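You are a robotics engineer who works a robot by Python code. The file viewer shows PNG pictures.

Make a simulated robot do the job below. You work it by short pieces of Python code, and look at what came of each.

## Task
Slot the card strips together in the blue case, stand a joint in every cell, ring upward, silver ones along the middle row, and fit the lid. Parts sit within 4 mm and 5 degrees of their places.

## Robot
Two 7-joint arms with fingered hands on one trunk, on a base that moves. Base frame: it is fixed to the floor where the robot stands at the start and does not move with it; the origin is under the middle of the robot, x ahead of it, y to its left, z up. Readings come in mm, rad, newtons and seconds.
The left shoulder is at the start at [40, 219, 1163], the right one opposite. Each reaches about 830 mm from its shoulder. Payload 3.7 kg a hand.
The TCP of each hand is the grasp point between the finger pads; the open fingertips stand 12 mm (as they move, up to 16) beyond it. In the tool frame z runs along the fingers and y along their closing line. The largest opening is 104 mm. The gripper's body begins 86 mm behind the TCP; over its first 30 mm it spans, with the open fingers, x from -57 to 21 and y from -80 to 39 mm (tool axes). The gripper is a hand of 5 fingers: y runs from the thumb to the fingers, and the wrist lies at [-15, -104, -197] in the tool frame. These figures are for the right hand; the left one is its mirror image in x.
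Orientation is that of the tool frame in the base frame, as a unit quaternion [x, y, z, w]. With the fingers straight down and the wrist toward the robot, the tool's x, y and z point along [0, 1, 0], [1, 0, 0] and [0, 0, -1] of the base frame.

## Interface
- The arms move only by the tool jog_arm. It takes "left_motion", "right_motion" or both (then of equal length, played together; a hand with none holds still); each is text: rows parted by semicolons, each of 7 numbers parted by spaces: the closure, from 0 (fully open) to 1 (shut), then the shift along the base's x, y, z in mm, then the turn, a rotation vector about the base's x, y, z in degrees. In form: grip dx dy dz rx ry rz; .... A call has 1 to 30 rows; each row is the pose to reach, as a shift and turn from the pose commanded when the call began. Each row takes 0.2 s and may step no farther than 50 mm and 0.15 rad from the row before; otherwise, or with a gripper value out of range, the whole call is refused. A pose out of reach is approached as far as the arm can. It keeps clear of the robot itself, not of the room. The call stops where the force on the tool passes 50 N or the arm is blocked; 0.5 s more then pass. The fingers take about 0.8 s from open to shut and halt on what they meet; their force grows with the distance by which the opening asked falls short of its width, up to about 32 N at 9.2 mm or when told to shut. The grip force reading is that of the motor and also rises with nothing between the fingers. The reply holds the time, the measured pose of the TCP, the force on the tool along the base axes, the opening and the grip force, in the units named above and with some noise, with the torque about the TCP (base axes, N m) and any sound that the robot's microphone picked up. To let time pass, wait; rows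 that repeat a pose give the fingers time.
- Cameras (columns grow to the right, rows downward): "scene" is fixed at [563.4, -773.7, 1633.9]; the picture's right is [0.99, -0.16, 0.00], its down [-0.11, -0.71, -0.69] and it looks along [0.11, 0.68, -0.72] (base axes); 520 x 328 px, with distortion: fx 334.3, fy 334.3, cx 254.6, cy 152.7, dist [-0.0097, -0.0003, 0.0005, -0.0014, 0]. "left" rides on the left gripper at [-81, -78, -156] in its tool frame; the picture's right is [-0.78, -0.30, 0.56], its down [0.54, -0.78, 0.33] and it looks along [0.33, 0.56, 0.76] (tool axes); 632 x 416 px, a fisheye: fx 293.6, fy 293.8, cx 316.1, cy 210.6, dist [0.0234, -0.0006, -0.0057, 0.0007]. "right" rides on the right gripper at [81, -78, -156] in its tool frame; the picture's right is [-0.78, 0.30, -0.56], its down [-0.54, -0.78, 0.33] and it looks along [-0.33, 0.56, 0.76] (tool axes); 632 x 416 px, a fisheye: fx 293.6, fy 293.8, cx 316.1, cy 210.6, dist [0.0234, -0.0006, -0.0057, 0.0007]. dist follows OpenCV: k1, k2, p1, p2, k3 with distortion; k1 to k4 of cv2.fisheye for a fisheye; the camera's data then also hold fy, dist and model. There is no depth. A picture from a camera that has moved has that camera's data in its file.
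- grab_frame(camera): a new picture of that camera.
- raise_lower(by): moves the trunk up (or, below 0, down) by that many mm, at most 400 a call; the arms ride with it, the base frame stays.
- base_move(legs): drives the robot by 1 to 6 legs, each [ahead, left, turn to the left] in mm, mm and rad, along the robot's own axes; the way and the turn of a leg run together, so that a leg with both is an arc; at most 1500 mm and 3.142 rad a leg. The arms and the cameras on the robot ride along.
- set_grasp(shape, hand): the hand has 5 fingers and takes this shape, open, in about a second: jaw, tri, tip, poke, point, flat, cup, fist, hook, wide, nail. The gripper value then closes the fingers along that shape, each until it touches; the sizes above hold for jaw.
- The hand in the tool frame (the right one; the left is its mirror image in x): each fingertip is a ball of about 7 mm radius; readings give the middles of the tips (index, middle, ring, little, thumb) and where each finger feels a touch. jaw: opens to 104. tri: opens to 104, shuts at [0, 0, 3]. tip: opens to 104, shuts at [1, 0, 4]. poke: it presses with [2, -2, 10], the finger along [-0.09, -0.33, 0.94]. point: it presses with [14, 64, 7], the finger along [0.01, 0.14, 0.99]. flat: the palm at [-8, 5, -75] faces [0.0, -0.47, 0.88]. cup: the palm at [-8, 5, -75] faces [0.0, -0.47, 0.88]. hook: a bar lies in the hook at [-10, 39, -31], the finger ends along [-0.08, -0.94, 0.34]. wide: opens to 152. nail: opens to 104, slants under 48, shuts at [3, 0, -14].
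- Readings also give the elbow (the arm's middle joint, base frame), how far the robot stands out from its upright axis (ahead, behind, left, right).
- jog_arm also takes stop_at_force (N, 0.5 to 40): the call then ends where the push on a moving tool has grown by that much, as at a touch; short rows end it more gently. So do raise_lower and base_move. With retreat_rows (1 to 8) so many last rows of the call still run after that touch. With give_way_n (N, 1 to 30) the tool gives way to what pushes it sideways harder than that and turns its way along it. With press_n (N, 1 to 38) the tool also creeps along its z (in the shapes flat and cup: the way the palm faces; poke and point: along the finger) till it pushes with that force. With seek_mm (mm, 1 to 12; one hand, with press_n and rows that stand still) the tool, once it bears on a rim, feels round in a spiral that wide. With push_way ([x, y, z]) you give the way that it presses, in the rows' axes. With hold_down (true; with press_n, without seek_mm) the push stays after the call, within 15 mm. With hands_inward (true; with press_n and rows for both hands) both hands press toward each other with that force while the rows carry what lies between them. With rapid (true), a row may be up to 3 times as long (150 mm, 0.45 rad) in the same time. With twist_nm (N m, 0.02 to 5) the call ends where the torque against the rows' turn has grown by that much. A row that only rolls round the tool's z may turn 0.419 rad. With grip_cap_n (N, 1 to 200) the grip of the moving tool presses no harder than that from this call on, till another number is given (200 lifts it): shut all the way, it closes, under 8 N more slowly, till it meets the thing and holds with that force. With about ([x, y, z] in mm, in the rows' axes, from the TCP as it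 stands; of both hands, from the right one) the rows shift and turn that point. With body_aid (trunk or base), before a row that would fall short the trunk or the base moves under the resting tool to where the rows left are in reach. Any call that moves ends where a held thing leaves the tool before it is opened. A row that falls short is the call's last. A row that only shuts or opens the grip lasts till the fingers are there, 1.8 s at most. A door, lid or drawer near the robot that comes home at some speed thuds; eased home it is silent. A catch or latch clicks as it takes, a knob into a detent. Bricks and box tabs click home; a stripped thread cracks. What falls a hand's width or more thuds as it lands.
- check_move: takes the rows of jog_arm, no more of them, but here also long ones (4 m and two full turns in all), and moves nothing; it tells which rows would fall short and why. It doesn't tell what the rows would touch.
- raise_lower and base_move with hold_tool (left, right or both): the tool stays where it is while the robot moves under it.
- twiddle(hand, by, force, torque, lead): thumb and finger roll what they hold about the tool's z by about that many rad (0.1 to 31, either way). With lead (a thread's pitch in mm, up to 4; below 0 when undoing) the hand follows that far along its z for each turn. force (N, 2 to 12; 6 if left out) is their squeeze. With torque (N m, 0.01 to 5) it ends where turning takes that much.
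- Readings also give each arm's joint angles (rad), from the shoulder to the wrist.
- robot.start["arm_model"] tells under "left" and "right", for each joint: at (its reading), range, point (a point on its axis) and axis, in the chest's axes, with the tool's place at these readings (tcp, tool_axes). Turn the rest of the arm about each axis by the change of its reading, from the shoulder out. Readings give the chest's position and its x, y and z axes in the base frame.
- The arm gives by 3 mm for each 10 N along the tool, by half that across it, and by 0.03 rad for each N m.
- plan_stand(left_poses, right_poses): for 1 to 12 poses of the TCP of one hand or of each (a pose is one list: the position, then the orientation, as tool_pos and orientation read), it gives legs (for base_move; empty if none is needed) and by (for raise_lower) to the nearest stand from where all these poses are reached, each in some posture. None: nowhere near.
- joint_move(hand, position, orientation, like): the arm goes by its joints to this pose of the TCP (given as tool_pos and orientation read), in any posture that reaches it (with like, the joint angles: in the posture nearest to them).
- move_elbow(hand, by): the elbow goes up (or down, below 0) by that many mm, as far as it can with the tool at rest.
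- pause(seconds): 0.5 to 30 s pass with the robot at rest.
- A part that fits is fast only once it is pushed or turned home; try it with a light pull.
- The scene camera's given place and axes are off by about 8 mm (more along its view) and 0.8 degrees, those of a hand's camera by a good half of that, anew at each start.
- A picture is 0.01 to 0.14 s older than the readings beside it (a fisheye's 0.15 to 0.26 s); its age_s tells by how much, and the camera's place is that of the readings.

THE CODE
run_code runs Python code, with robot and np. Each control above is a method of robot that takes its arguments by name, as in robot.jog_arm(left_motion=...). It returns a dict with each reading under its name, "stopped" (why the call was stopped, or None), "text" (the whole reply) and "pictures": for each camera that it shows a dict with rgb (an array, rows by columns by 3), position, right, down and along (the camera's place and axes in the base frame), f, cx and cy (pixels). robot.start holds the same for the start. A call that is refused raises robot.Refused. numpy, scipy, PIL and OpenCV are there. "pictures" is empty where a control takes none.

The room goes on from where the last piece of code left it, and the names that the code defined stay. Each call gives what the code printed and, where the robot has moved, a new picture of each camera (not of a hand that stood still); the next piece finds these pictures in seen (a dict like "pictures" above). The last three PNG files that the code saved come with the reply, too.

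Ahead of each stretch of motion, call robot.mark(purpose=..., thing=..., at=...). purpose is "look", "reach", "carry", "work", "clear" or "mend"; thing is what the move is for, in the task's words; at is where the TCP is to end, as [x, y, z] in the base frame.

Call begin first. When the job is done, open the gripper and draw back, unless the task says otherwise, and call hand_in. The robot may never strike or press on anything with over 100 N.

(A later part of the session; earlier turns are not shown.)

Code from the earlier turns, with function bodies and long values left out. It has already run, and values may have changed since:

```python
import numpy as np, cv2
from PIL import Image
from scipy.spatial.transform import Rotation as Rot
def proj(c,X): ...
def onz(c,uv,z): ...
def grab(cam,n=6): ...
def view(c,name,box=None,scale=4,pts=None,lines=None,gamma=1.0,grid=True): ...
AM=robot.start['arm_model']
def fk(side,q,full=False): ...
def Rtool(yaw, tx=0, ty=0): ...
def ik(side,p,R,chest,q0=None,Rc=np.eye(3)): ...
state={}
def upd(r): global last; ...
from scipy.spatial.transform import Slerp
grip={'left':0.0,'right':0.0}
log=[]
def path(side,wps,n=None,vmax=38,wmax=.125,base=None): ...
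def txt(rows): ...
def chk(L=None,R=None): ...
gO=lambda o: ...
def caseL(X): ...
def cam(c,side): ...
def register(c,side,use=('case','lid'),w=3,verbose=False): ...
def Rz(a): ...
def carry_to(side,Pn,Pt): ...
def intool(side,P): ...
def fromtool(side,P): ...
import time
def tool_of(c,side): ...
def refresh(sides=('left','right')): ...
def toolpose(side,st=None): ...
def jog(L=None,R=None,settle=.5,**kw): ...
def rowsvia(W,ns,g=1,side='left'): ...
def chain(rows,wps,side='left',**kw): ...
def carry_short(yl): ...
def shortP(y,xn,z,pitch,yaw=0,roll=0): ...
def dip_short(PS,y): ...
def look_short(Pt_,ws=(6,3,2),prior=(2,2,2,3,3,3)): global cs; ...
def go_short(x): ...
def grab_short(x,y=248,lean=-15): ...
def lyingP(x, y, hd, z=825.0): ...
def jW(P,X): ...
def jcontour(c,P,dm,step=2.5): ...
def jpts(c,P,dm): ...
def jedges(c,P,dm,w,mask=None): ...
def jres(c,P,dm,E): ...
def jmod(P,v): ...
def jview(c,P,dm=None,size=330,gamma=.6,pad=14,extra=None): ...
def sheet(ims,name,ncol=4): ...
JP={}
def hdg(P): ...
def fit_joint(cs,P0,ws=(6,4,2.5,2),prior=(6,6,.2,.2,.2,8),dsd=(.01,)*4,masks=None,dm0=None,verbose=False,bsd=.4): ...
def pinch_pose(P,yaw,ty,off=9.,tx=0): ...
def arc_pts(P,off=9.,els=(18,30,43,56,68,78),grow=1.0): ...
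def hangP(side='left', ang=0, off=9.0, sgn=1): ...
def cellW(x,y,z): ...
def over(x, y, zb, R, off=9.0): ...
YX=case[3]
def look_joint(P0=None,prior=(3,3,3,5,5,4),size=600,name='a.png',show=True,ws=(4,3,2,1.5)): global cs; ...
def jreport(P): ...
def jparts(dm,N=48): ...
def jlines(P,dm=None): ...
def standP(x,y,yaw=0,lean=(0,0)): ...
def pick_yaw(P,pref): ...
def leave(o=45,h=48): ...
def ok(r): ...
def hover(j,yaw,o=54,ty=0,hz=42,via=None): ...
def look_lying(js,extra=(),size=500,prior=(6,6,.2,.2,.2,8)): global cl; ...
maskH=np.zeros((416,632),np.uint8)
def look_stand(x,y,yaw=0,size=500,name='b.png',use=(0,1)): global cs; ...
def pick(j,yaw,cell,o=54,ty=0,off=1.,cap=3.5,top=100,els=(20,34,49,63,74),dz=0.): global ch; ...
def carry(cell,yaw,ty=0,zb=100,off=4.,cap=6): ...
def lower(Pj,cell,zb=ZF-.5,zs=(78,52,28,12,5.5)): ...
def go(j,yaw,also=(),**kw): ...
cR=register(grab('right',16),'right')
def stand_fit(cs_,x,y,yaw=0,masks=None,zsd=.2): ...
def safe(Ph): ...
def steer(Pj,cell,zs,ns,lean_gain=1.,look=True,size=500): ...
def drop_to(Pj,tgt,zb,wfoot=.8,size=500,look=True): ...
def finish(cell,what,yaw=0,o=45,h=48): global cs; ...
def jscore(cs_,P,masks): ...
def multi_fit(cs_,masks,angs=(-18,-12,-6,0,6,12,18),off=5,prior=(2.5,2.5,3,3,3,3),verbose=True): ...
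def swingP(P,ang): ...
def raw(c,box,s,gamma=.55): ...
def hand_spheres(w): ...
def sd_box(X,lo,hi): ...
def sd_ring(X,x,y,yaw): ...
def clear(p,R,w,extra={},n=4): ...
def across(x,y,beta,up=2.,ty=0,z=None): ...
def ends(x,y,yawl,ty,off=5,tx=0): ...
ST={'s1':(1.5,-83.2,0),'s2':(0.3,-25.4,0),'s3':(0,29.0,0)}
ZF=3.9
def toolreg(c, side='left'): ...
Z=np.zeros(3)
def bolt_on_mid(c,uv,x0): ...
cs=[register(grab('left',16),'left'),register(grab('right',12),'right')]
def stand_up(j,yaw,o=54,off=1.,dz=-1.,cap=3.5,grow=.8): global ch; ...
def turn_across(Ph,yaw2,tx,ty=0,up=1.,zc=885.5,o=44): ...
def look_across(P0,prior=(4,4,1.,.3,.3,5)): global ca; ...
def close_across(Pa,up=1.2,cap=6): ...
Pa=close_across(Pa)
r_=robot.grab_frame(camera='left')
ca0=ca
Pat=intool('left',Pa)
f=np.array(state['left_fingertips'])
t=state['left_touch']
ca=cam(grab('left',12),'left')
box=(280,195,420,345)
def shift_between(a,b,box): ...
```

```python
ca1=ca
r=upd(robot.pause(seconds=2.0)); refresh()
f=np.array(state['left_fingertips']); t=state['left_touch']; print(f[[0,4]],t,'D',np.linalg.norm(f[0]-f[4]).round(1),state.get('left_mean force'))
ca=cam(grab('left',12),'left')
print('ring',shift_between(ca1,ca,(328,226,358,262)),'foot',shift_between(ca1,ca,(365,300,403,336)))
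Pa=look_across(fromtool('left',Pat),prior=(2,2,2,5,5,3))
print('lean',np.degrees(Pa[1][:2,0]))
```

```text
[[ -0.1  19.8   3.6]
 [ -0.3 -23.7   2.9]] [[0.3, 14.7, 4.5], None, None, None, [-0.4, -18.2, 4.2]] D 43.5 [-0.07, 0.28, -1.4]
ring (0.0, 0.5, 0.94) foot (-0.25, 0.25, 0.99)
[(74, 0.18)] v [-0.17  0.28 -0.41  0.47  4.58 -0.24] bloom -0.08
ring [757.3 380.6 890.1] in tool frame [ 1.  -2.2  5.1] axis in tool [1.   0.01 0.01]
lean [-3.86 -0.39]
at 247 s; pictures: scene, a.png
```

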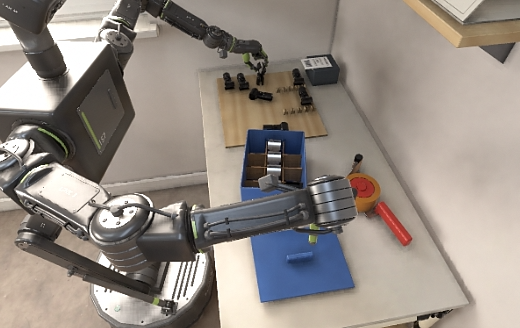

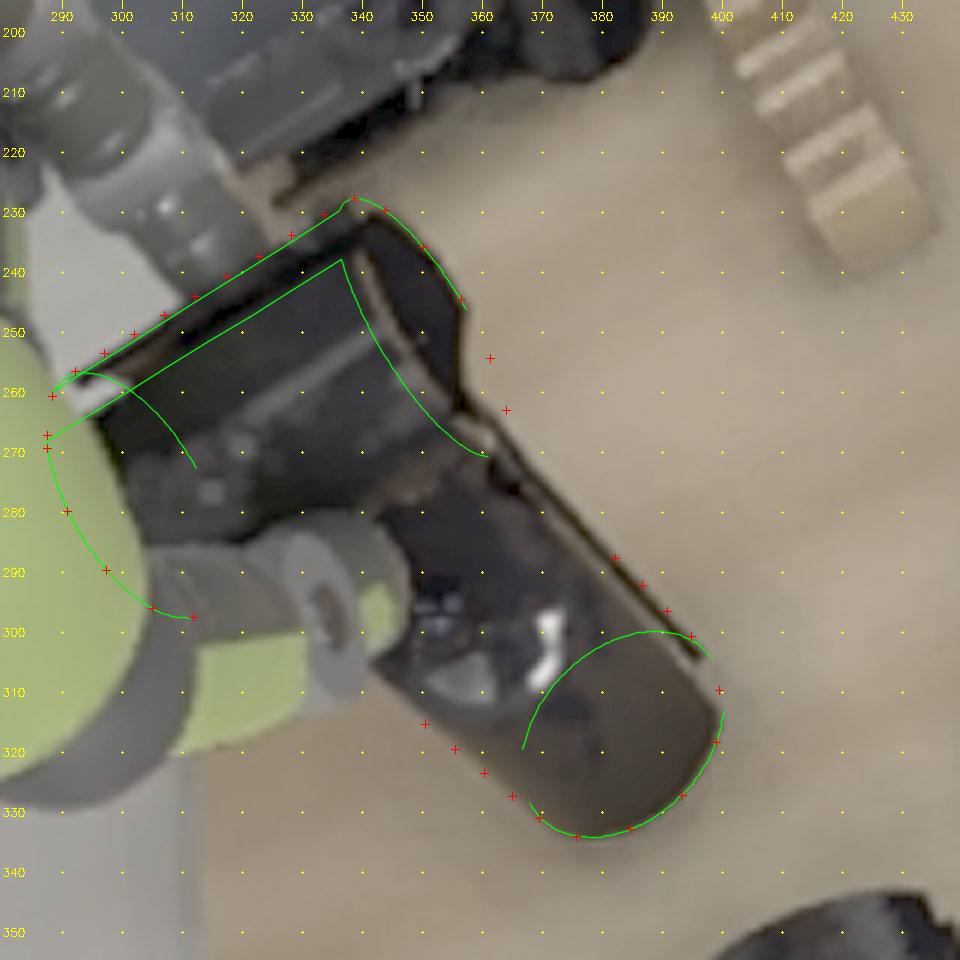

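```python
def carry_across(Pa,cell,zb=100,yaw=YX-90):
    global Pat
    p,R=toolpose('left'); Pat=intool('left',Pa)
    best=None
    for yw in(0,180):
        S=standP(cell[0],cell[1],yw); T=carry_to('left',Pa,(S[0]+[0,0,zb-ZF],S[1]))
        e=abs((np.degrees(np.arctan2(T[1][1,1],T[1][0,1]))-yaw+180)%360-180)
        if best is None or e<best[0]: best=(e,T,S)
    _,(T,Rt),S=best; zc=T[2]+122-zb
    sl=Slerp([0,1],Rot.from_matrix([R,Rt])); lp=caseL(p).ravel(); lt=caseL(T).ravel()
    f=lambda ly:np.clip((lp[1]-ly)/(lp[1]-lt[1]),0.02,.98)
    t1=f(152); t2=max(f(88),t1+.01); q=lambda t,z:np.array([*(p+(T-p)*t)[:2],z])
    wp=[(p+[0,0,22],R,1),(q(t1*.35,p[2]+(zc-p[2])*.7),sl(t1*.35).as_matrix(),1),(q(t1,zc),sl(min(t1*1.05,.95)).as_matrix(),1),(q(t2,zc),sl(min(.99,t2*1.1)).as_matrix(),1),(T,Rt,1)]
    rows=path('left',wp,vmax=34,wmax=.115)
    s=robot.check_move(left_motion=txt(rows))
    if 'every row is in reach' not in s['text']: print(s['text']); raise RuntimeError('reach')
    r=jog(rows,settle=.7); ok(r)
    return look_held()
def look_held(prior=(1.2,1.2,1.2,1.5,1.5,1.5),use_right=True):
    global cs,ca
    cs=[register(grab('left',16),'left'),register(grab('right',12),'right')]
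    cu=cam(grab('left',16),'left')
    print('in-hand shift: ring',shift_between(ca,cu,(328,226,358,262)))
    pr,Rr=toolreg(cs[0]); P0=(pr+Rr@Pat[0],Rr@Pat[1]); jreport(P0)
    f=np.array(state['left_fingertips']); print('D',np.linalg.norm(f[0]-f[4]).round(1))
    view(cs[0],'a.png',(280,195,440,355),6,gamma=.5,lines=jlines(P0))
    uv=proj(cs[1],P0[0]+P0[1][:,0]*30)[0]
    view(cs[1],'b.png',(uv[0]-40,uv[1]-45,uv[0]+40,uv[1]+45),10,gamma=.5,lines=jlines(P0))
    return P0
Pc=carry_across(Pa,(-55.5,-83.2))
```

```text
left p [ 678.71   -0.96 1009.57] yaw -73.19 z-axis [0.125, -0.453, -0.883] F [0.5, 0.1, 0.4] M [-0.05, 0.0, -0.02] open 9.1 gf 0.0 elbow [441.9, 380.5, 1069.6]
t 251.6 stopped: stopped in row 15 (left hand): the held thing left the tool; the commanded pose is now the measured one {'heard': 'thud'}
Traceback (most recent call last):
  File "code136", line 30, in <module>
    Pc=carry_across(Pa,(-55.5,-83.2))
  File "code136", line 17, in carry_across
    r=jog(rows,settle=.7); ok(r)
                           ~~^^^
  File "code100", line 9, in ok
    if r['stopped']: raise RuntimeError(r['stopped'])
                     ^^^^^^^^^^^^^^^^^^^^^^^^^^^^^^^^
RuntimeError: stopped in row 15 (left hand): the held thing left the tool; the commanded pose is now the measured one
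at 252 s; pictures: scene, left
```

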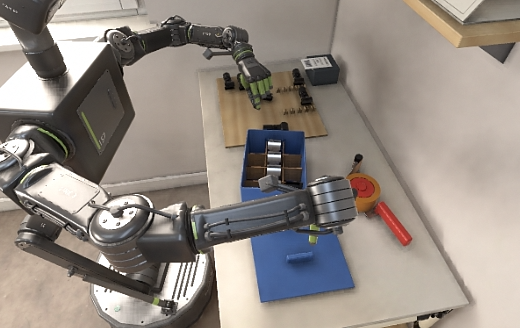

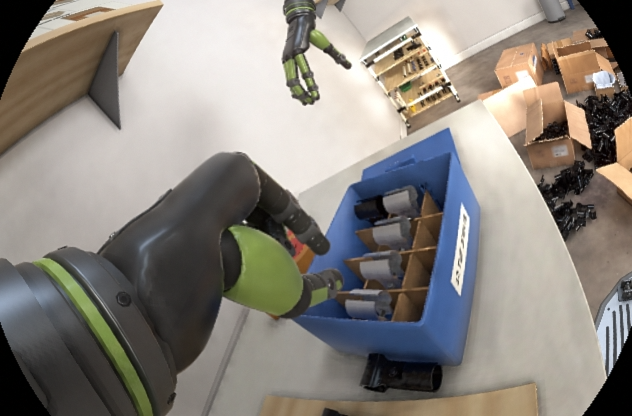

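```python
c0=cam(grab('left',16),'left'); cs=[register(grab('left',16),'left'),register(grab('right',16),'right')]
print('reg shift',cs[0]['position']-c0['position'],cs[1]['position']-cR['position'])
view(c0,'a.png',(280,250,560,416),5.5,gamma=.55)
L=sum([jlines(standP(*v))[::2] for v in ST.values()],[])
view(cs[1],'b.png',(110,0,300,160),7,gamma=.6,lines=L)
cS=grab('scene',16); view(cS,'c.png',(200,55,350,200),8,gamma=.7)
```

```text
reg shift [-0.31 -0.1   0.5 ] [-0.87 -0.35  0.28]
at 252 s; pictures: a.png, b.png, c.png
```

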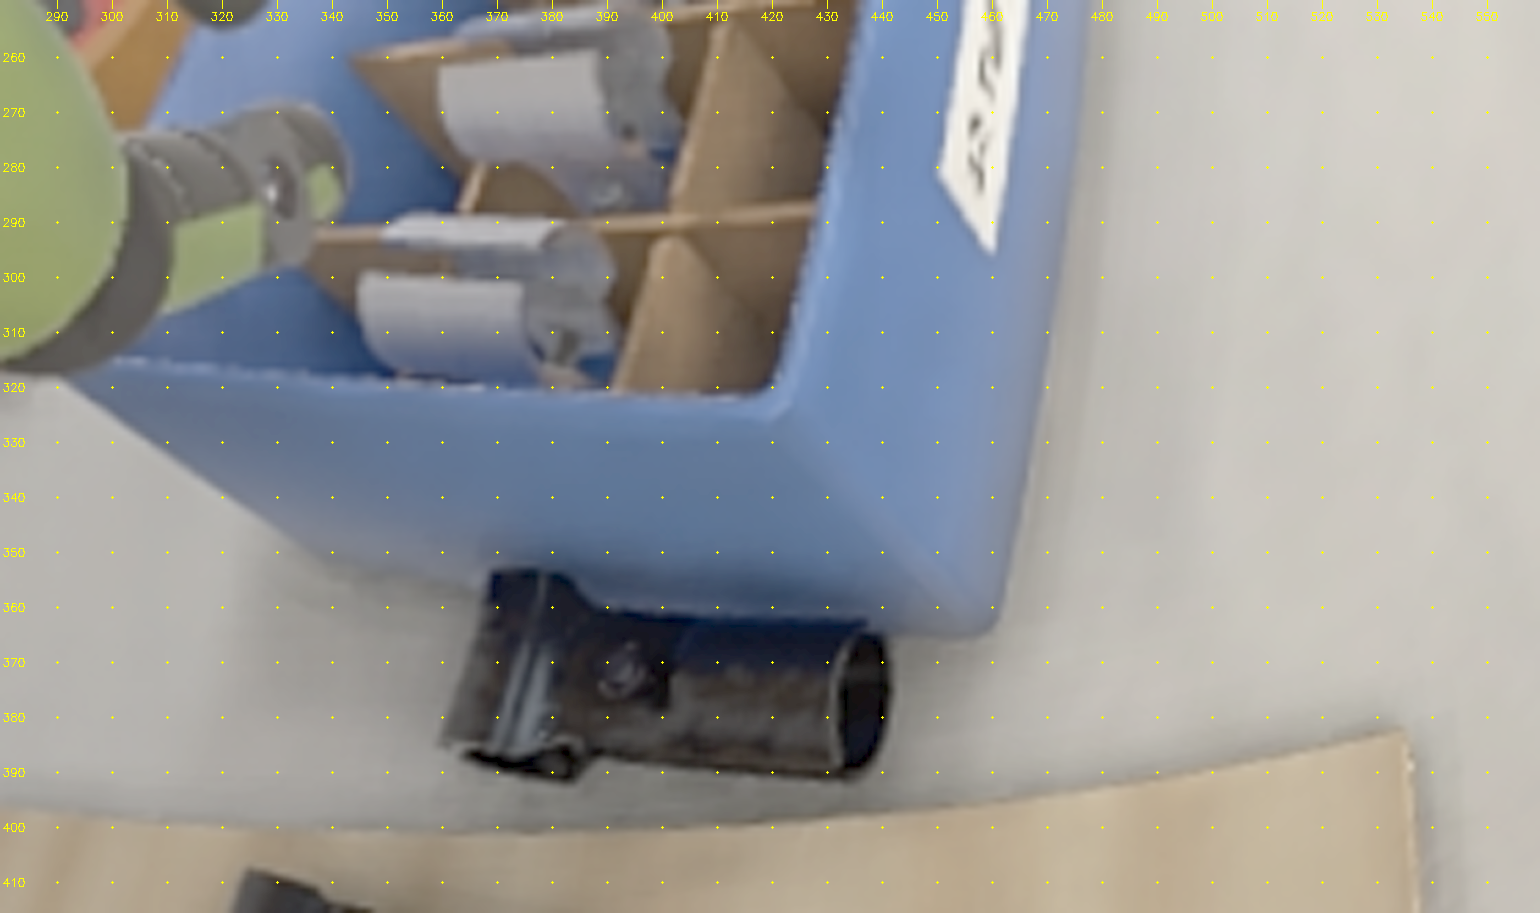

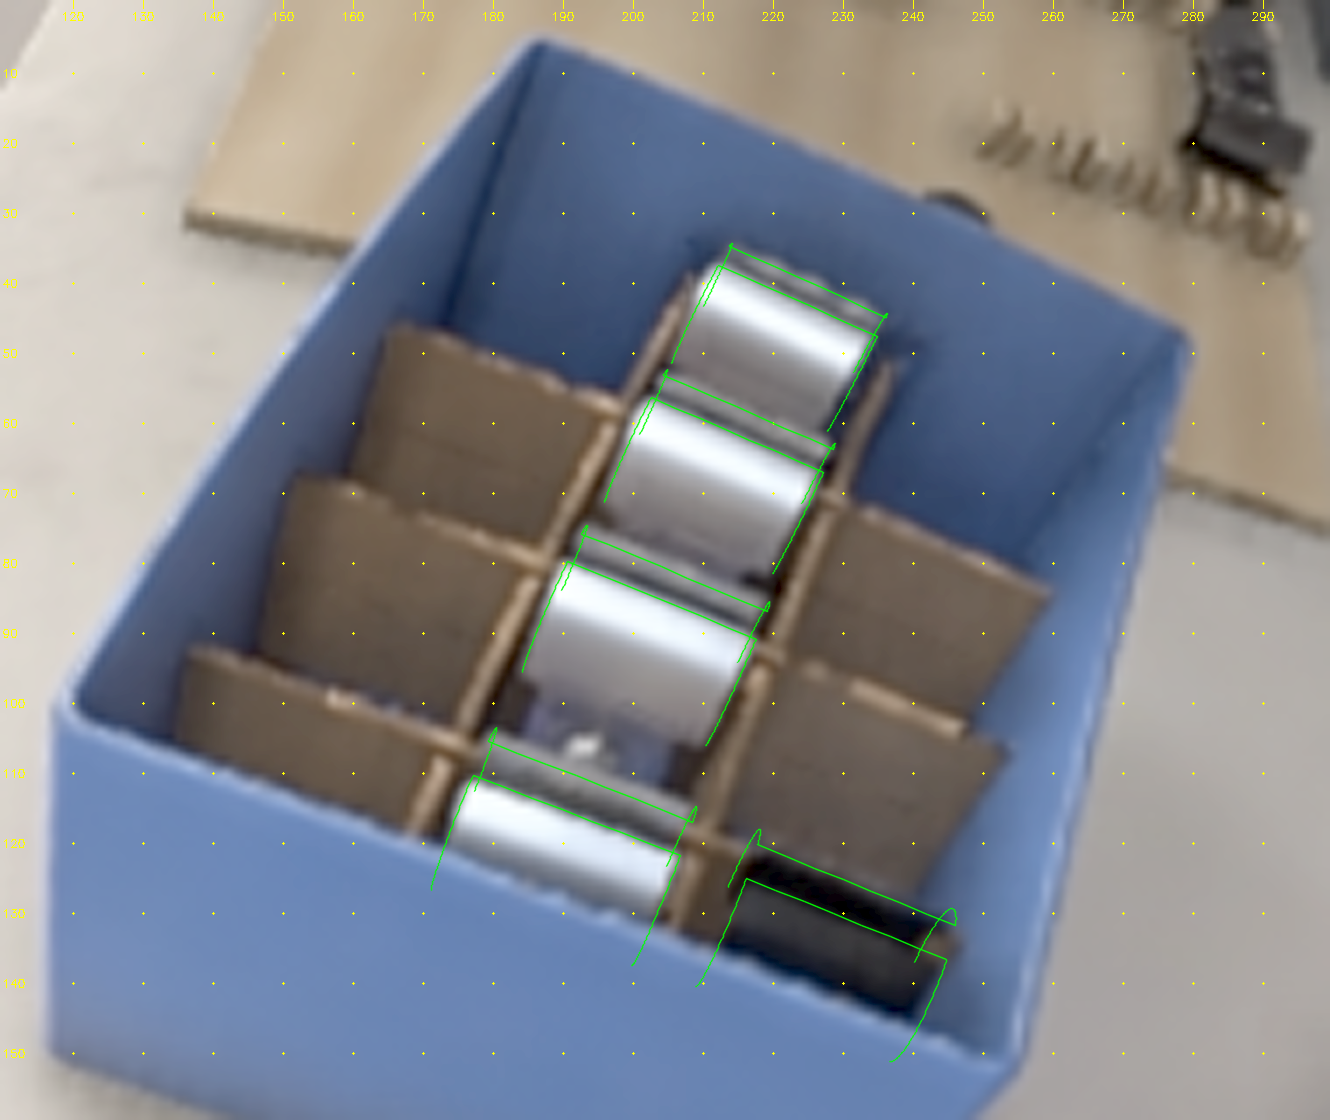

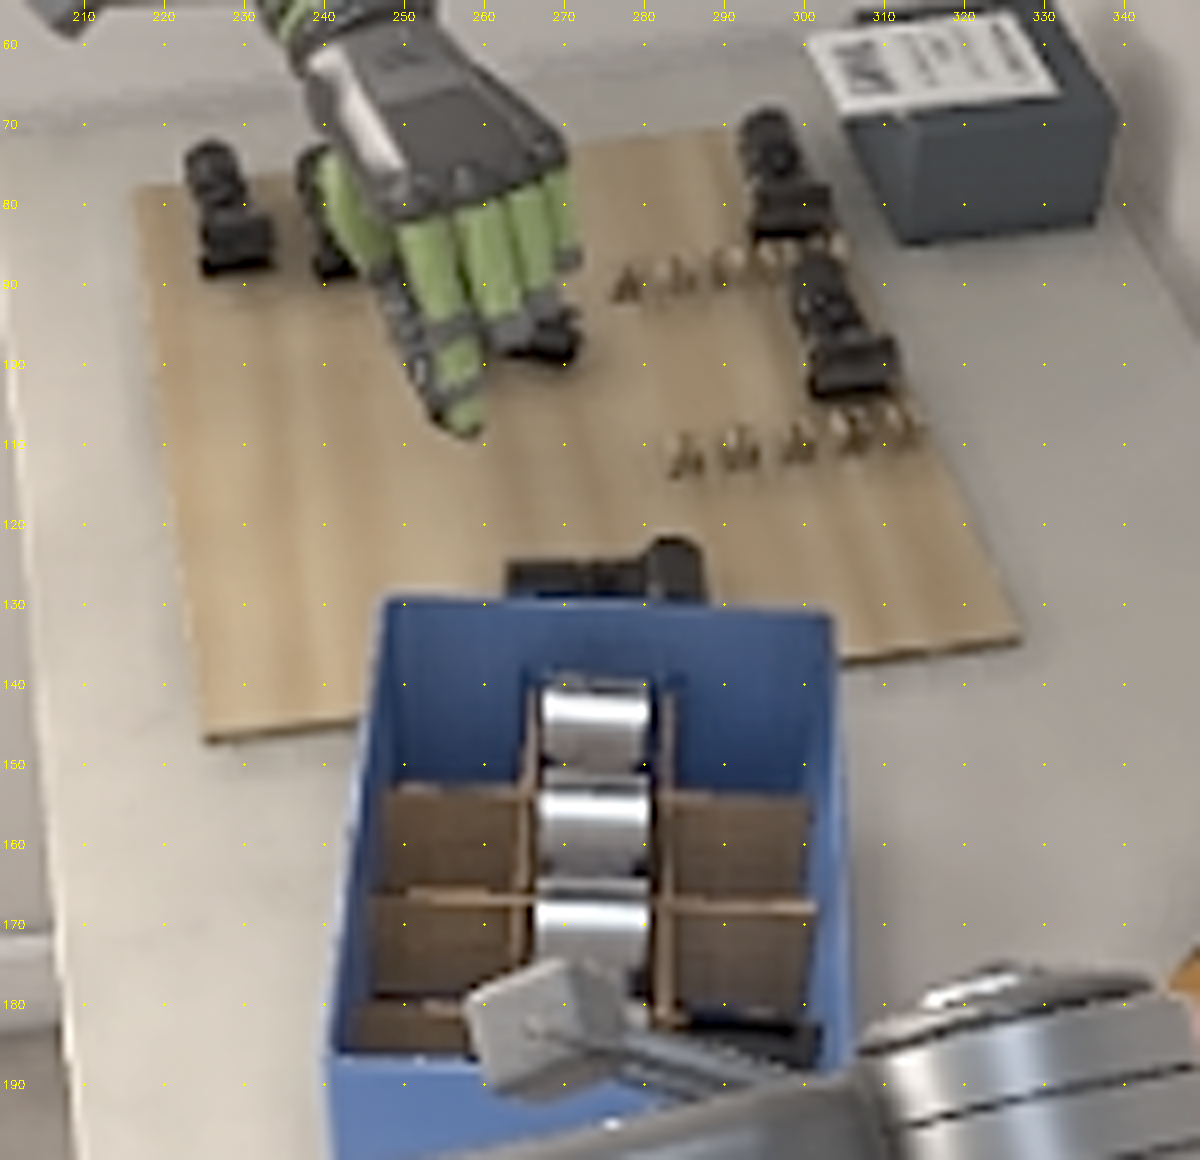

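```python
for nm,box in(('case far-left corner',(172,12,200,30)),('case far-right',(266,38,290,60)),('case near-left',(110,88,135,110)),('case near-right',(243,140,266,162)),('sheet corner',(128,20,148,40))):
    print(nm,shift_between(cR,cs[1],box))
uv=proj(cR,[[726.5,-406.7,830]])[0]; print('lid handle',uv,shift_between(cR,cs[1],(int(uv[0]-35),int(uv[1]-30),int(uv[0]+35),int(uv[1]+30))))
for pt in([[726.5-118,-406.7+90.5,812]],[[726.5+118,-406.7+90.5,812]]):
    uv=proj(cR,pt)[0]; print('lid corner',uv.round(),shift_between(cR,cs[1],(int(uv[0]-12),int(uv[1]-12),int(uv[0]+12),int(uv[1]+12))))
X=onz(c0,[(375,372),(437,376)],821); print(X)
hd=np.degrees(np.arctan2(*(X[1]-X[0])[1::-1]))
Pd,dm=fit_joint([cs[0]],lyingP(X[0][0],X[0][1],hd,821),prior=(6,6,.3,.3,.3,8),verbose=True); print(Pd[0],hdg(Pd),caseL(Pd[0]),caseL(Pd[0]+Pd[1][:,0]*76))
Image.fromarray(jview(cs[0],Pd,size=800,gamma=.5)).save('a.png')
```

```text
case far-left corner (1.25, -0.5, 0.99)
case far-right (-2.25, -0.25, 0.72)
case near-left (0.75, 1.0, 1.0)
case near-right (0.5, 1.0, 0.96)
sheet corner (0.25, 0.5, 0.99)
lid handle [202.78 280.36] (0.75, 0.5, 0.96)
lid corner [113. 209.] (0.75, 0.75, 1.0)
lid corner [273. 222.] (0.25, 0.25, 1.0)
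[[746.71   6.64 821.  ]
 [670.52  18.82 821.  ]]
[(80, 0.28)] v [-1.28 -0.26 -0.04 -0.    0.05 -0.83] bloom -0.53
[745.44   6.38 820.96] 170.0875959491523 [[  3.15 140.99  16.6 ]] [[-72.73 136.87  16.66]]
at 252 s; pictures: a.png
```

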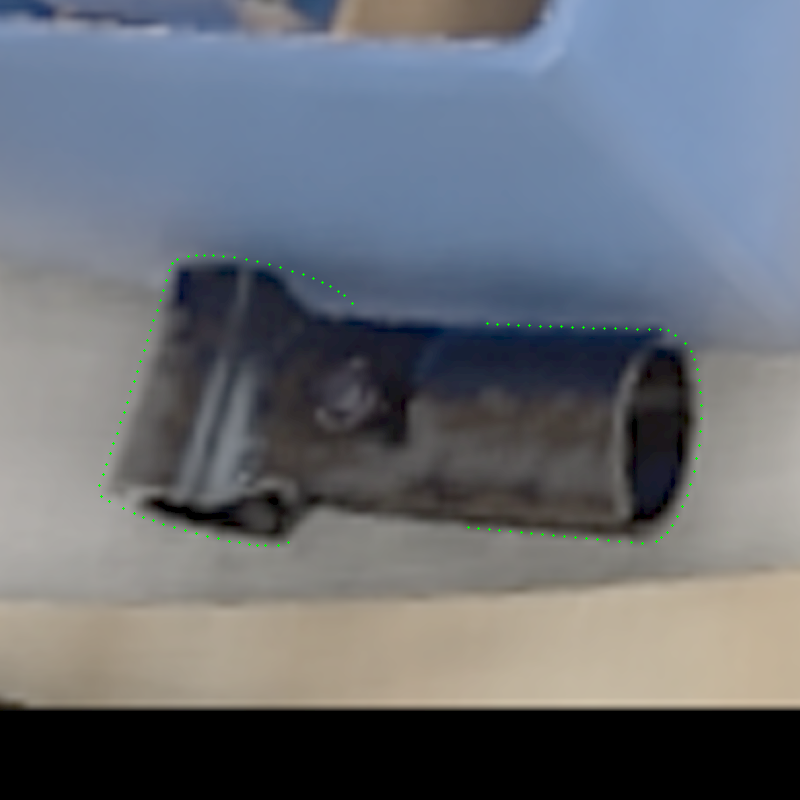

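```python
JP[9]=Pd
LS={'l1':(55.5,-29,90),'l2':(55.5,29,90),'l3':(-55.5,-29,90),'l4':(-55.5,29,90)}
for th in (25,30,34):
  for off in(4,7):
    print(th,off,'(-,-)',clear(*ends(-55,-82,-45,-th,off),45,LS,4))
    print('     (+,+)',clear(*ends(55,82,-45,th,off),45,LS,4))
    print('     (-,+)',clear(*ends(-55,82,45,th,off),45,LS,4))
for x in(-55.5,55.5):
    print(x,'first +y',clear(*ends(x,29,-90,0,4),45,{},2),'then -y',clear(*ends(x,-29,-90,0,7),45,{'n':(x,29,90)},3))
    print(x,'first -y',clear(*ends(x,-29,-90,0,4),45,{},2),'then +y',clear(*ends(x,29,-90,0,7),45,{'n':(x,-29,90)},3))
    for tx in(-6,-10,-14): print('   tx',tx,clear(*ends(x,29,-90,0,6,tx),45,{'n':(x,-29,90)},2))
```

```text
25 4 (-,-) [(-0.1, 'rib-y-1', 'index0'), (1.0, 'wall-y', 'index1'), (2.2, 'wall-x', 'thumb0'), (2.3, 'l3', 'thumb0')]
     (+,+) [(-1.1, 'rib+y1', 'thumb0'), (1.9, 'l2', 'index0'), (2.2, 'wall+y', 'thumb0'), (3.8, 'wall+x', 'index0')]
     (-,+) [(-0.1, 'rib+y-1', 'index0'), (2.2, 'wall-x', 'thumb0'), (2.3, 'l4', 'thumb0'), (3.1, 's4', 'index0')]
25 7 (-,-) [(1.1, 'wall-y', 'index1'), (2.1, 'rib-y-1', 'index0'), (2.2, 'wall-x', 'thumb0'), (3.8, 'l3', 'thumb0')]
     (+,+) [(1.3, 'rib+y1', 'thumb0'), (2.2, 'wall+y', 'thumb0'), (3.4, 'l2', 'index0'), (3.8, 'wall+x', 'index0')]
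     (-,+) [(2.1, 'rib+y-1', 'index0'), (2.2, 'wall-x', 'thumb0'), (3.8, 'l4', 'thumb0'), (3.8, 'wall+y', 'index0')]
30 4 (-,-) [(-0.1, 'rib-y-1', 'index0'), (1.3, 'l3', 'thumb0'), (2.2, 'wall-y', 'index0'), (3.1, 'wall-x', 'thumb0')]
     (+,+) [(-1.1, 'rib+y1', 'thumb0'), (0.9, 'l2', 'index0'), (3.1, 'wall+y', 'thumb0'), (3.8, 's4', 'thumb0')]
     (-,+) [(-0.1, 'rib+y-1', 'index0'), (1.3, 'l4', 'thumb0'), (2.0, 's4', 'index0'), (3.1, 'wall-x', 'thumb0')]
30 7 (-,-) [(2.1, 'rib-y-1', 'index0'), (2.2, 'wall-y', 'index0'), (2.9, 'l3', 'thumb0'), (3.1, 'wall-x', 'thumb0')]
     (+,+) [(1.3, 'rib+y1', 'thumb0'), (2.5, 'l2', 'index0'), (3.1, 'wall+y', 'thumb0'), (4.6, 'wall+x', 'index0')]
     (-,+) [(2.1, 'rib+y-1', 'index0'), (2.9, 'l4', 'thumb0'), (3.1, 'wall-x', 'thumb0'), (3.6, 's4', 'index0')]
34 4 (-,-) [(-0.1, 'rib-y-1', 'index0'), (0.5, 'l3', 'thumb0'), (2.9, 'wall-y', 'index0'), (3.2, 'wall-x', 'thumb0')]
     (+,+) [(-1.1, 'rib+y1', 'thumb0'), (0.1, 'l2', 'index0'), (2.7, 's4', 'thumb0'), (3.2, 'wall+y', 'thumb0')]
     (-,+) [(-0.1, 'rib+y-1', 'index0'), (0.5, 'l4', 'thumb0'), (1.1, 's4', 'index0'), (3.2, 'wall-x', 'thumb0')]
34 7 (-,-) [(2.1, 'l3', 'thumb0'), (2.1, 'rib-y-1', 'index0'), (2.9, 'wall-y', 'index0'), (3.2, 'wall-x', 'thumb0')]
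     (+,+) [(1.3, 'rib+y1', 'thumb0'), (1.8, 'l2', 'index0'), (3.2, 'wall+y', 'thumb0'), (4.6, 's4', 'thumb0')]
     (-,+) [(2.1, 'l4', 'thumb0'), (2.1, 'rib+y-1', 'index0'), (2.9, 's4', 'index0'), (3.2, 'wall-x', 'thumb0')]
-55.5 first +y [(13.4, 'short54', 'thumb0'), (13.6, 'short0', 'index0')] then -y [(-2.8, 'n', 'thumb0'), (16.3, 'short0', 'thumb0'), (16.6, 'short-54', 'index0')]
-55.5 first -y [(13.3, 'short0', 'thumb0'), (13.6, 'short-54', 'index0')] then +y [(-2.3, 'n', 'index0'), (16.4, 'short54', 'thumb0'), (16.6, 'short0', 'index0')]
   tx -6 [(-0.1, 'n', 'index0'), (12.3, 'short54', 'thumb0')]
   tx -10 [(1.5, 'n', 'index0'), (10.3, 'short54', 'thumb0')]
   tx -14 [(3.0, 'n', 'index0'), (8.3, 'short54', 'thumb0')]
55.5 first +y [(6.2, 'wall+x', 'ring1'), (13.4, 'short54', 'thumb0')] then -y [(-2.8, 'n', 'thumb0'), (3.4, 'c1', 'index0'), (9.2, 'wall+x', 'ring1')]
55.5 first -y [(1.9, 'c1', 'index0'), (6.2, 'wall+x', 'ring1')] then +y [(-2.3, 'n', 'index0'), (9.2, 'wall+x', 'ring1'), (16.4, 'short54', 'thumb0')]
   tx -6 [(-0.1, 'n', 'index0'), (10.2, 'wall+x', 'ring1')]
   tx -10 [(1.5, 'n', 'index0'), (10.3, 'short54', 'thumb0')]
   tx -14 [(3.0, 'n', 'index0'), (8.3, 'short54', 'thumb0')]
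at 252 s; pictures: none, as the robot has not moved
```

```python
a=Pd[1][:,0]; mid=Pd[0]+a*30.3
Rg=Rtool(hdg(Pd)-180,0,-14); tp=mid-Rg@np.array([0,.3,3.1])
robot.mark(purpose='mend',thing='fallen black joint',at=[float(v) for v in tp])
rows=path('left',[(tp+[0,18,135],Rtool(-30,-8,-10),gO(70)),(tp+[0,8,90],Rg,0.),(tp+[0,1,48],Rg,0.)],vmax=36,wmax=.13)
chk(rows,None)
print(clear(tp,Rg,104,n=2))
r=jog(rows,settle=.4); ok(r); print(state['left_fingertips'])
cl=cam(grab('left',12),'left')
P,dm=fit_joint([cl],Pd,prior=(6,6,.3,.3,.3,8),masks=[maskH],verbose=True); print(P[0],hdg(P))
Image.fromarray(jview(cl,P,size=700,gamma=.5,pad=30)).save('a.png')
```

```text
left hand would fall short: row 10, 11, 12 (row 10: joint 5, 7 at its end (1 is at the shoulder); short by 16.0 mm and 0.14 rad; another posture of the arm reaches the last pose; with body_aid the robot looks for a place from which the rows are in reach)
left fingertips at the last pose, as now bent (base frame): [[723.0, 9.0, 867.0], [715.0, 32.0, 915.0], [715.0, 51.0, 919.0], [715.0, 63.0, 923.0], [704.0, 14.0, 868.0]]
[(12.1, 'wall-x', 'thumb0'), (12.2, 'wall+y', 'thumb0')]
left p [715.4   24.83 932.03] yaw -18.72 z-axis [-0.017, -0.234, -0.972] F [0.3, -0.7, -1.0] M [0.01, 0.0, 0.0] open 94.9 gf 0.1 elbow [443.0, 81.9, 884.3]
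t 256.3 stopped: None {}
[[-0.6, 54.9, 3.9], [8.1, -2.7, -47.3], [25.0, -7.4, -56.1], [36.1, -9.1, -61.2], [0.3, -58.9, 2.0]]
[(89, 0.46)] v [ 1.14 -2.82 -0.05 -0.    0.02  0.91] bloom -0.35
[746.58   3.55 820.91] 170.9975152324097
at 257 s; pictures: scene, left, a.png
```

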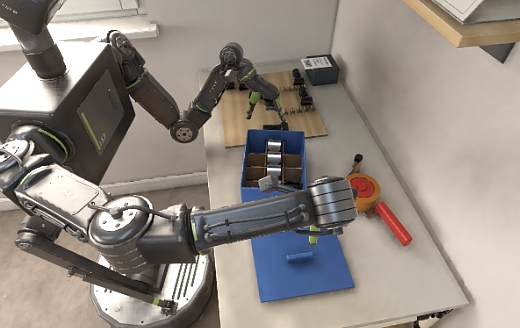

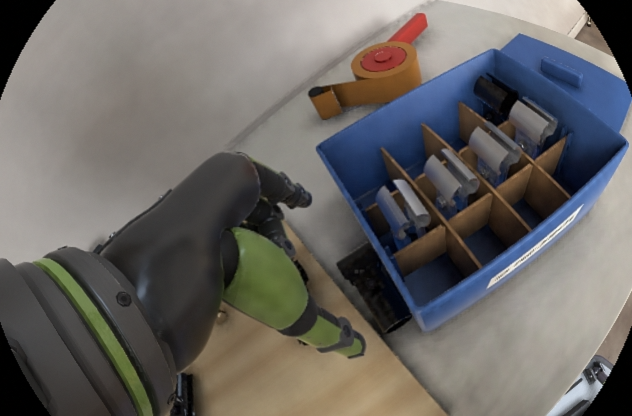

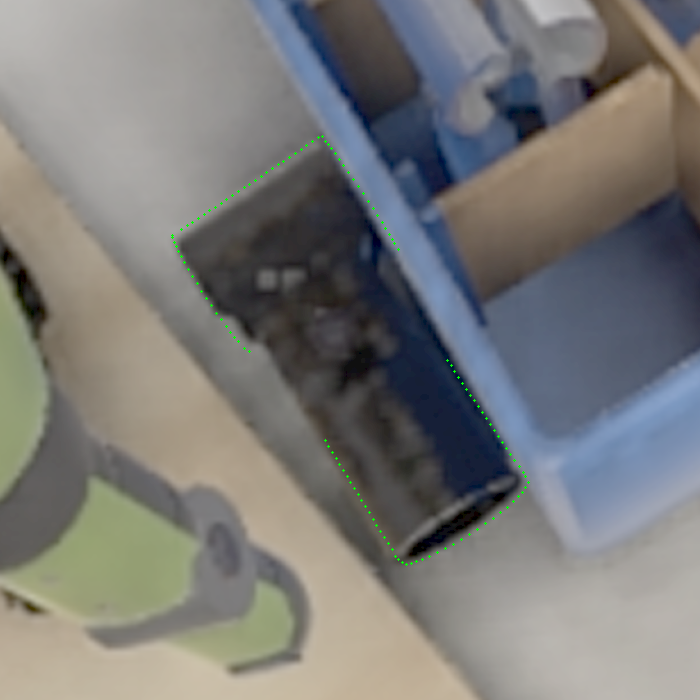

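```python
am=robot.start['arm_model']['left']
print([j['range'] for j in (am['joints'] if 'joints' in am else am) if isinstance(j,dict)] if not isinstance(am,dict) or 'joints' in am else am.keys())
print(state['left_joint angles'])
for l in log[-40:]:
    print(l['time'],np.round(l['left_tool_pos']),round(float(np.degrees(np.arctan2(l['TP']['left'][1][1,1],l['TP']['left'][1][0,1])))),l['left_joint angles'],np.round(l['left_elbow'])) if l['time']>200 else None
```

```text
dict_keys(['at', 'range', 'point', 'axis', 'slides', 'tcp', 'tool_axes'])
[0.478, -0.017, 0.309, 2.096, -2.85, 1.927, 3.014]
201.8 [ 745. -223.  989.] -13 [1.491, 0.257, -1.365, 1.517, 0.857, -1.536, 1.229] [ 601.  102. 1137.]
202.8 [ 748. -219.  962.] -12 [1.384, 0.349, -1.316, 1.58, 0.838, -1.407, 1.293] [ 596.  137. 1108.]
203.8 [ 746. -221.  925.] -13 [1.306, 0.379, -1.335, 1.585, 0.799, -1.292, 1.309] [ 591.  144. 1084.]
205.6 [ 745. -222.  952.] -13 [1.346, 0.374, -1.304, 1.588, 0.838, -1.337, 1.292] [ 595.  144. 1094.]
208.8 [ 745. -217.  932.] -103 [1.141, 0.375, -1.007, 1.049, 1.99, -1.154, -1.175] [ 578.  149. 1042.]
209.6 [ 745. -215.  904.] -103 [1.117, 0.374, -1.035, 1.026, 2.014, -1.129, -1.23] [ 577.  149. 1036.]
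210.7 [ 744. -216.  889.] -103 [1.093, 0.363, -1.03, 1.002, 2.009, -1.126, -1.264] [ 573.  147. 1028.]
212.0 [ 746. -216.  890.] -103 [1.093, 0.361, -1.03, 1.0, 2.009, -1.126, -1.264] [ 571.  144. 1028.]
213.4 [ 747. -220.  893.] -103 [1.103, 0.34, -1.026, 0.974, 2.005, -1.131, -1.267] [ 575.  138. 1031.]
214.8 [ 749. -215.  944.] -103 [1.183, 0.389, -1.035, 1.058, 2.021, -1.154, -1.155] [ 583.  152. 1055.]
218.1 [662. 158. 873.] -80 [0.871, 1.45, -1.086, 1.806, 2.0, -0.972, -1.014] [ 410.  415. 1128.]
220.8 [661. 161. 826.] -81 [0.791, 1.41, -1.124, 1.761, 1.977, -0.88, -1.093] [ 414.  408. 1116.]
222.8 [606. 151. 928.] -81 [0.866, 1.646, -1.005, 2.084, 2.028, -0.958, -0.885] [ 367.  430. 1173.]
226.4 [729. -50. 974.] -13 [1.222, 0.756, -1.087, 1.981, 0.838, -1.59, 1.07] [ 562.  261. 1084.]
227.8 [728. -51. 890.] -13 [1.075, 0.77, -1.18, 1.957, 0.675, -1.429, 1.119] [ 544.  268. 1051.]
229.7 [730. -50. 936.] -13 [1.154, 0.764, -1.122, 1.977, 0.768, -1.522, 1.086] [ 554.  265. 1068.]
234.1 [848. 382. 872.] 89 [1.155, 0.887, -1.021, 0.843, 0.593, -1.639, 1.681] [ 536.  298. 1082.]
236.7 [849. 380. 826.] 89 [1.089, 0.84, -1.014, 0.757, 0.581, -1.536, 1.709] [ 538.  288. 1063.]
238.8 [758. 381. 889.] 89 [0.944, 1.216, -0.953, 1.442, 0.761, -1.799, 1.906] [ 464.  378. 1095.]
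242.9 [754. 381. 889.] -1 [0.972, 1.772, -1.541, 1.758, -0.319, -0.213, 2.023] [ 330.  434. 1183.]
244.4 [756. 380. 889.] -1 [0.955, 1.766, -1.52, 1.751, -0.295, -0.211, 2.005] [ 332.  435. 1184.]
245.3 [755. 380. 896.] 0 [0.92, 1.777, -1.477, 1.759, -0.251, -0.208, 1.969] [ 332.  437. 1186.]
251.6 [ 678.   -2. 1009.] -73 [0.609, 1.206, -0.503, 2.014, -1.241, 0.796, 2.564] [ 442.  380. 1070.]
256.3 [715.  25. 931.] -19 [0.478, -0.017, 0.309, 2.096, -2.85, 1.927, 3.014] [443.  82. 884.]
at 257 s; pictures: none, as the robot has not moved
```

```python
print(AM['left']['range'])
chest=np.array(state['chest position']); Rc=np.array(state['chest axes']).T
qn=np.array(state['left_joint angles'])
T=fk('left',qn); print(Rc@T[:3,3]+chest)
pA=np.array([715,70,1010.]); RA=Rtool(-30,0,-12)
qA,e,pp=ik('left',pA,RA,chest,qn,Rc); print('A',qA.round(2),e,pp[3].round())
pB=np.array([716,40,1000.]); RB=Rg
qB,e,pp=ik('left',pB,RB,chest,np.array([1.15,.95,-1.1,1.95,.8,-1.45,1.1]),Rc); print('B',qB.round(2),e,pp[3].round())
for t in np.linspace(0,1,9):
    q=qA+(qB-qA)*t; T,pp=fk('left',q,True); p=Rc@T[:3,3]+chest; R=Rc@T[:3,:3]
    print(round(t,2),p.round(),'z axis',R[:,2].round(2),'cam',(p+R@[-81,-78,-156]).round(),'elbow',(Rc@pp[3]+chest).round())
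p,R=toolpose('left')
rows=path('left',[(p+[0,12,40],Rtool(-22,0,-13),gO(70)),(pA,RA,gO(60))]); chk(rows,None)
```

```text
[[-1.15192, 2.96706], [-0.40143, 2.56563], [-2.56563, 2.56563], [0.03491, 2.51327], [-2.86234, 2.86234], [-2.00713, 2.00713], [-3.00197, 3.00197]]
[711.49  23.97 932.56]
A [ 0.62  0.3   0.31  1.91 -2.45  1.96  2.95] 51.00596932102578 [493. 167. 924.]
B [ 1.14  1.18 -0.96  2.09  1.14 -1.28  1.03] 0.0002885083397079009 [ 481.  364. 1112.]
0.0 [741.  76. 981.] z axis [-0.02 -0.2  -0.98] cam [ 634.   83. 1141.] elbow [493. 167. 924.]
0.12 [ 751.  -12. 1083.] z axis [ 0.33 -0.43 -0.84] cam [ 601.   75. 1166.] elbow [509. 193. 946.]
0.25 [ 704.  -79. 1185.] z axis [ 0.38 -0.75 -0.55] cam [ 579.   67. 1185.] elbow [520. 220. 970.]
0.38 [ 654. -101. 1275.] z axis [ 0.26 -0.94 -0.22] cam [ 562.   54. 1210.] elbow [526. 246. 995.]
0.5 [ 653.  -94. 1338.] z axis [ 0.24 -0.97  0.02] cam [ 553.   40. 1242.] elbow [ 527.  272. 1021.]
0.62 [ 708.  -81. 1344.] z axis [ 0.38 -0.92  0.05] cam [ 566.   25. 1270.] elbow [ 523.  297. 1046.]
0.75 [ 777.  -66. 1269.] z axis [ 0.53 -0.81 -0.24] cam [ 600.    9. 1273.] elbow [ 514.  320. 1070.]
0.88 [ 792.  -29. 1131.] z axis [ 0.42 -0.58 -0.7 ] cam [ 633.    1. 1235.] elbow [ 500.  343. 1092.]
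1.0 [ 716.   40. 1000.] z axis [-0.04 -0.24 -0.97] cam [ 632.   13. 1171.] elbow [ 481.  364. 1112.]
left hand would fall short: row 2, 3, 4 (row 2: joint 5, 6, 7 at its end (1 is at the shoulder); short by 26.0 mm and 0.052 rad; another posture of the arm reaches the last pose; with body_aid the robot looks for a place from which the rows are in reach)
left fingertips at the last pose, as now bent (base frame): [[761.0, 42.0, 1005.0], [721.0, 88.0, 1052.0], [726.0, 106.0, 1058.0], [731.0, 117.0, 1061.0], [663.0, 100.0, 1006.0]]
at 259 s; pictures: scene
```

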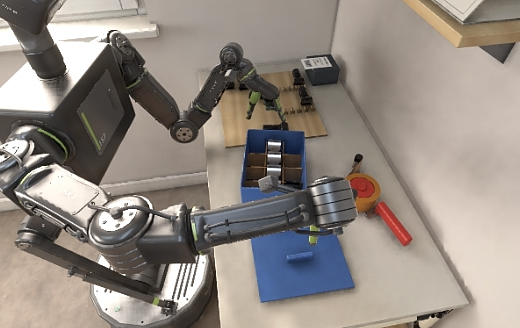

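```python
for tgt in ([715,45,985],[715,60,990]):
  for Rr in ((-30,-10,-13),(-35,-15,-10),(-25,-15,-14),(-45,-15,-8)):
    rows=path('left',[(tgt,Rtool(*Rr),gO(80))]); s=robot.check_move(left_motion=txt(rows)); print(tgt,Rr,s['text'][:110])
```

```text
[715, 45, 985] (-30, -10, -13) every row is in reach
left fingertips at the last pose, as now bent (base frame): [[761.0, 17.0, 989.0], [715.
[715, 45, 985] (-35, -15, -10) every row is in reach
left fingertips at the last pose, as now bent (base frame): [[757.0, 14.0, 994.0], [712.
[715, 45, 985] (-25, -15, -14) every row is in reach
left fingertips at the last pose, as now bent (base frame): [[762.0, 22.0, 994.0], [710.
[715, 45, 985] (-45, -15, -8) every row is in reach
left fingertips at the last pose, as now bent (base frame): [[751.0, 7.0, 994.0], [714.0
[715, 60, 990] (-30, -10, -13) every row is in reach
left fingertips at the last pose, as now bent (base frame): [[761.0, 32.0, 994.0], [715.
[715, 60, 990] (-35, -15, -10) every row is in reach
left fingertips at the last pose, as now bent (base frame): [[757.0, 29.0, 999.0], [712.
[715, 60, 990] (-25, -15, -14) every row is in reach
left fingertips at the last pose, as now bent (base frame): [[762.0, 37.0, 999.0], [710.
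[715, 60, 990] (-45, -15, -8) every row is in reach
left fingertips at the last pose, as now bent (base frame): [[751.0, 22.0, 999.0], [714.
at 261 s; pictures: scene
```

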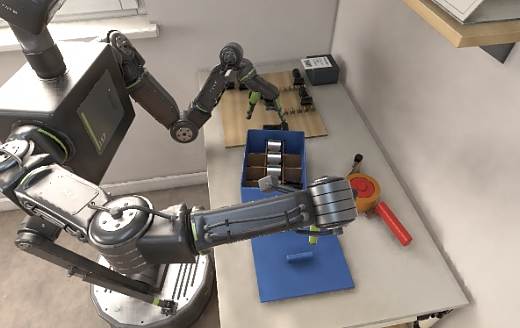

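```python
robot.mark(purpose='mend',thing='arm posture above the fallen black joint',at=[716.,35.,990.])
r=jog(path('left',[([715,45,992],Rtool(-30,-10,-13),gO(80))]),settle=0); ok(r)
pB=np.array([716,35,990.]); qB,e,pp=ik('left',pB,Rg,chest,qB,Rc)
try:
    r=upd(robot.joint_move(hand='left',position=[float(v) for v in pB],orientation=[float(v) for v in Rot.from_matrix(Rg).as_quat()],like=[float(v) for v in qB]))
    time.sleep(.3); refresh(); print(r['stopped'],state['left_joint angles'],state['left_elbow'],toolpose('left')[0],state['time'])
except robot.Refused as e_: print('refused',e_)
```

```text
left p [715.97  44.74 989.6 ] yaw -29.72 z-axis [0.04, -0.278, -0.96] F [-0.2, 0.8, -0.5] M [0.02, -0.01, -0.02] open 80.3 gf 0.1 elbow [481.0, 129.4, 905.5]
t 262.5 stopped: None {}
None [1.073, 1.15, -0.904, 2.107, 1.089, -1.295, 1.045] [484.2, 361.6, 1105.4] [716.64  34.71 991.24] 267.8
at 268 s; pictures: scene, left
```

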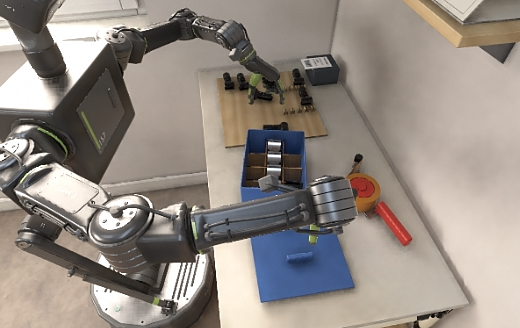

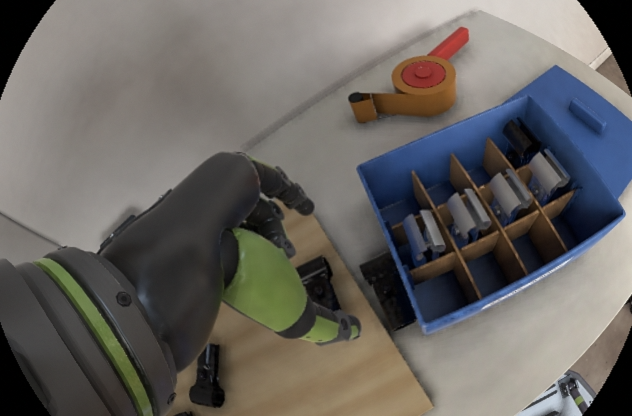

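```python
def jogc(rows,**kw):
    s=robot.check_move(left_motion=txt(rows))
    if 'every row is in reach' not in s['text']: print(s['text']); raise RuntimeError('reach')
    r=jog(rows,**kw); ok(r); print('  joints',state['left_joint angles']); return r
robot.mark(purpose='mend',thing='fallen black joint',at=[float(v) for v in tp])
jogc(path('left',[(tp+[0,10,100],Rg,0.),(tp+[0,2,48],Rg,0.)],vmax=36),settle=.4)
print(state['left_fingertips'])
cl=cam(grab('left',12),'left')
P,dm=fit_joint([cl],Pd,prior=(6,6,.3,.3,.3,8),masks=[maskH],verbose=True); print(P[0],hdg(P))
Image.fromarray(jview(cl,P,size=700,gamma=.5,pad=30)).save('a.png')
```

```text
left p [716.36  16.02 871.98] yaw -9.99 z-axis [-0.04, -0.236, -0.971] F [-0.1, 0.5, -0.9] M [0.01, -0.04, 0.0] open 96.5 gf 0.1 elbow [478.1, 353.1, 1059.8]
t 269.4 stopped: None {}
  joints [0.86, 1.08, -1.051, 2.051, 0.78, -1.075, 1.154]
[[0.1, 57.4, 3.5], [8.2, -4.6, -46.6], [25.5, -6.5, -55.3], [35.8, -8.5, -62.1], [-0.1, -59.5, 1.5]]
[(72, 0.31)] v [-1.17 -0.21 -0.03  0.04  0.   -3.79] bloom -0.37
[744.26   6.17 820.93] 166.30151766458772
at 270 s; pictures: scene, left, a.png
```

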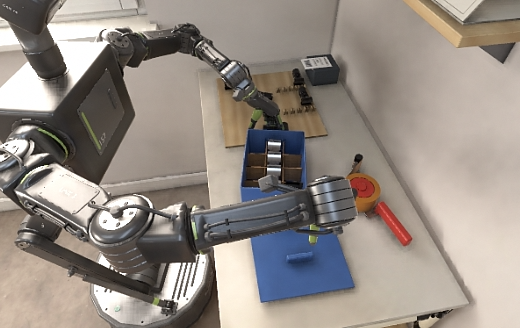

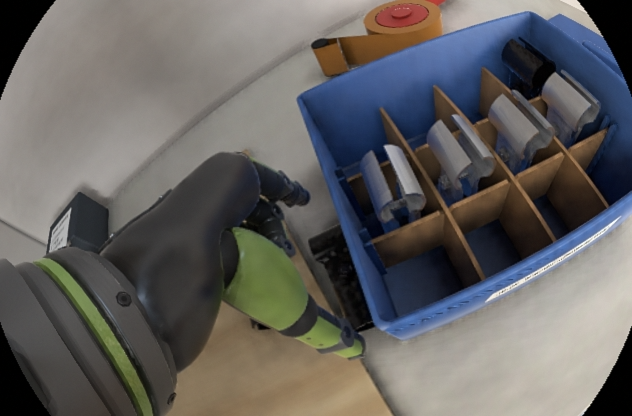

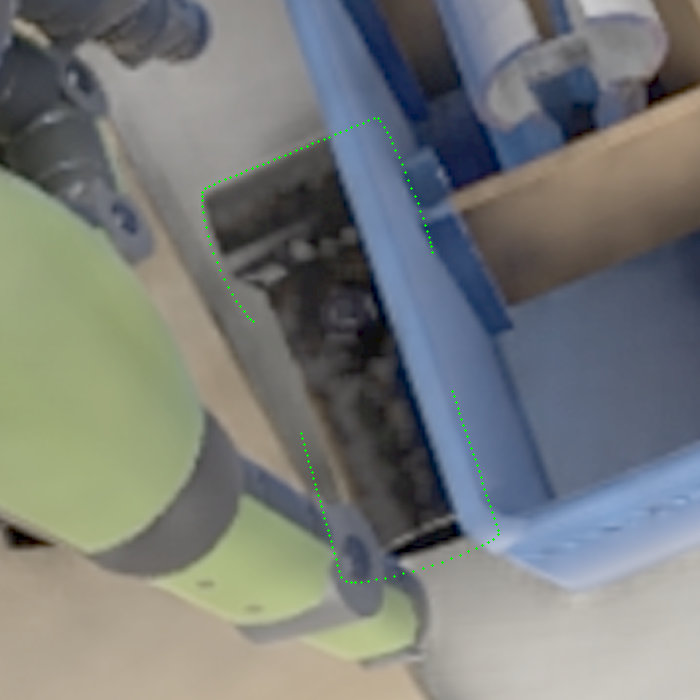

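```python
Pd=lyingP(745.0,6.2,170.3,820.8); a=Pd[1][:,0]; mid=Pd[0]+a*30.0+[0,0,-.8]
Rg=Rtool(-9.7,0,-14); tp=mid-Rg@np.array([0,-1.0,2.8])
rows=rowsvia([(tp+[0,0,16],Rg),(tp,Rg)],[2,3],g=0.); g,d,w=rows[-1]
jogc(rows,stop_at_force=None,settle=0) if False else jogc(rows,settle=0)
r=jog([(1.0,Z,Z)],grip_cap_n=6); print(state['left_fingertips'])
cl=cam(grab('left',12),'left'); view(cl,'a.png',(260,160,430,380),5,gamma=.5)
```

```text
left p [715.32   9.44 822.78] yaw -9.91 z-axis [-0.043, -0.243, -0.969] F [0.3, 0.1, -0.2] M [-0.04, 0.01, 0.04] open 96.5 gf 0.0 elbow [475.8, 344.5, 1039.2]
t 274.1 stopped: None {}
  joints [0.761, 1.037, -1.08, 1.981, 0.667, -0.977, 1.18]
left p [714.99   9.43 822.72] yaw -9.91 z-axis [-0.044, -0.243, -0.969] F [-0.5, 0.7, 0.8] M [-0.04, 0.0, 0.0] open 90.3 gf 6.3 elbow [475.8, 344.5, 1039.2]
t 275.3 stopped: None {'left_mean force': [0.06, 0.36, 0.47], 'left_touch': [[-0.2, 47.0, 0.3], None, None, None, [-0.9, -44.9, -6.4]], 'right_mean force': [0.02, -0.18, 0.36]}
[[0.0, 51.7, 4.3], [7.7, -3.1, -52.3], [24.7, -6.8, -60.0], [35.7, -7.7, -66.4], [-0.1, -52.3, 2.8]]
at 275 s; pictures: scene, left, a.png
```

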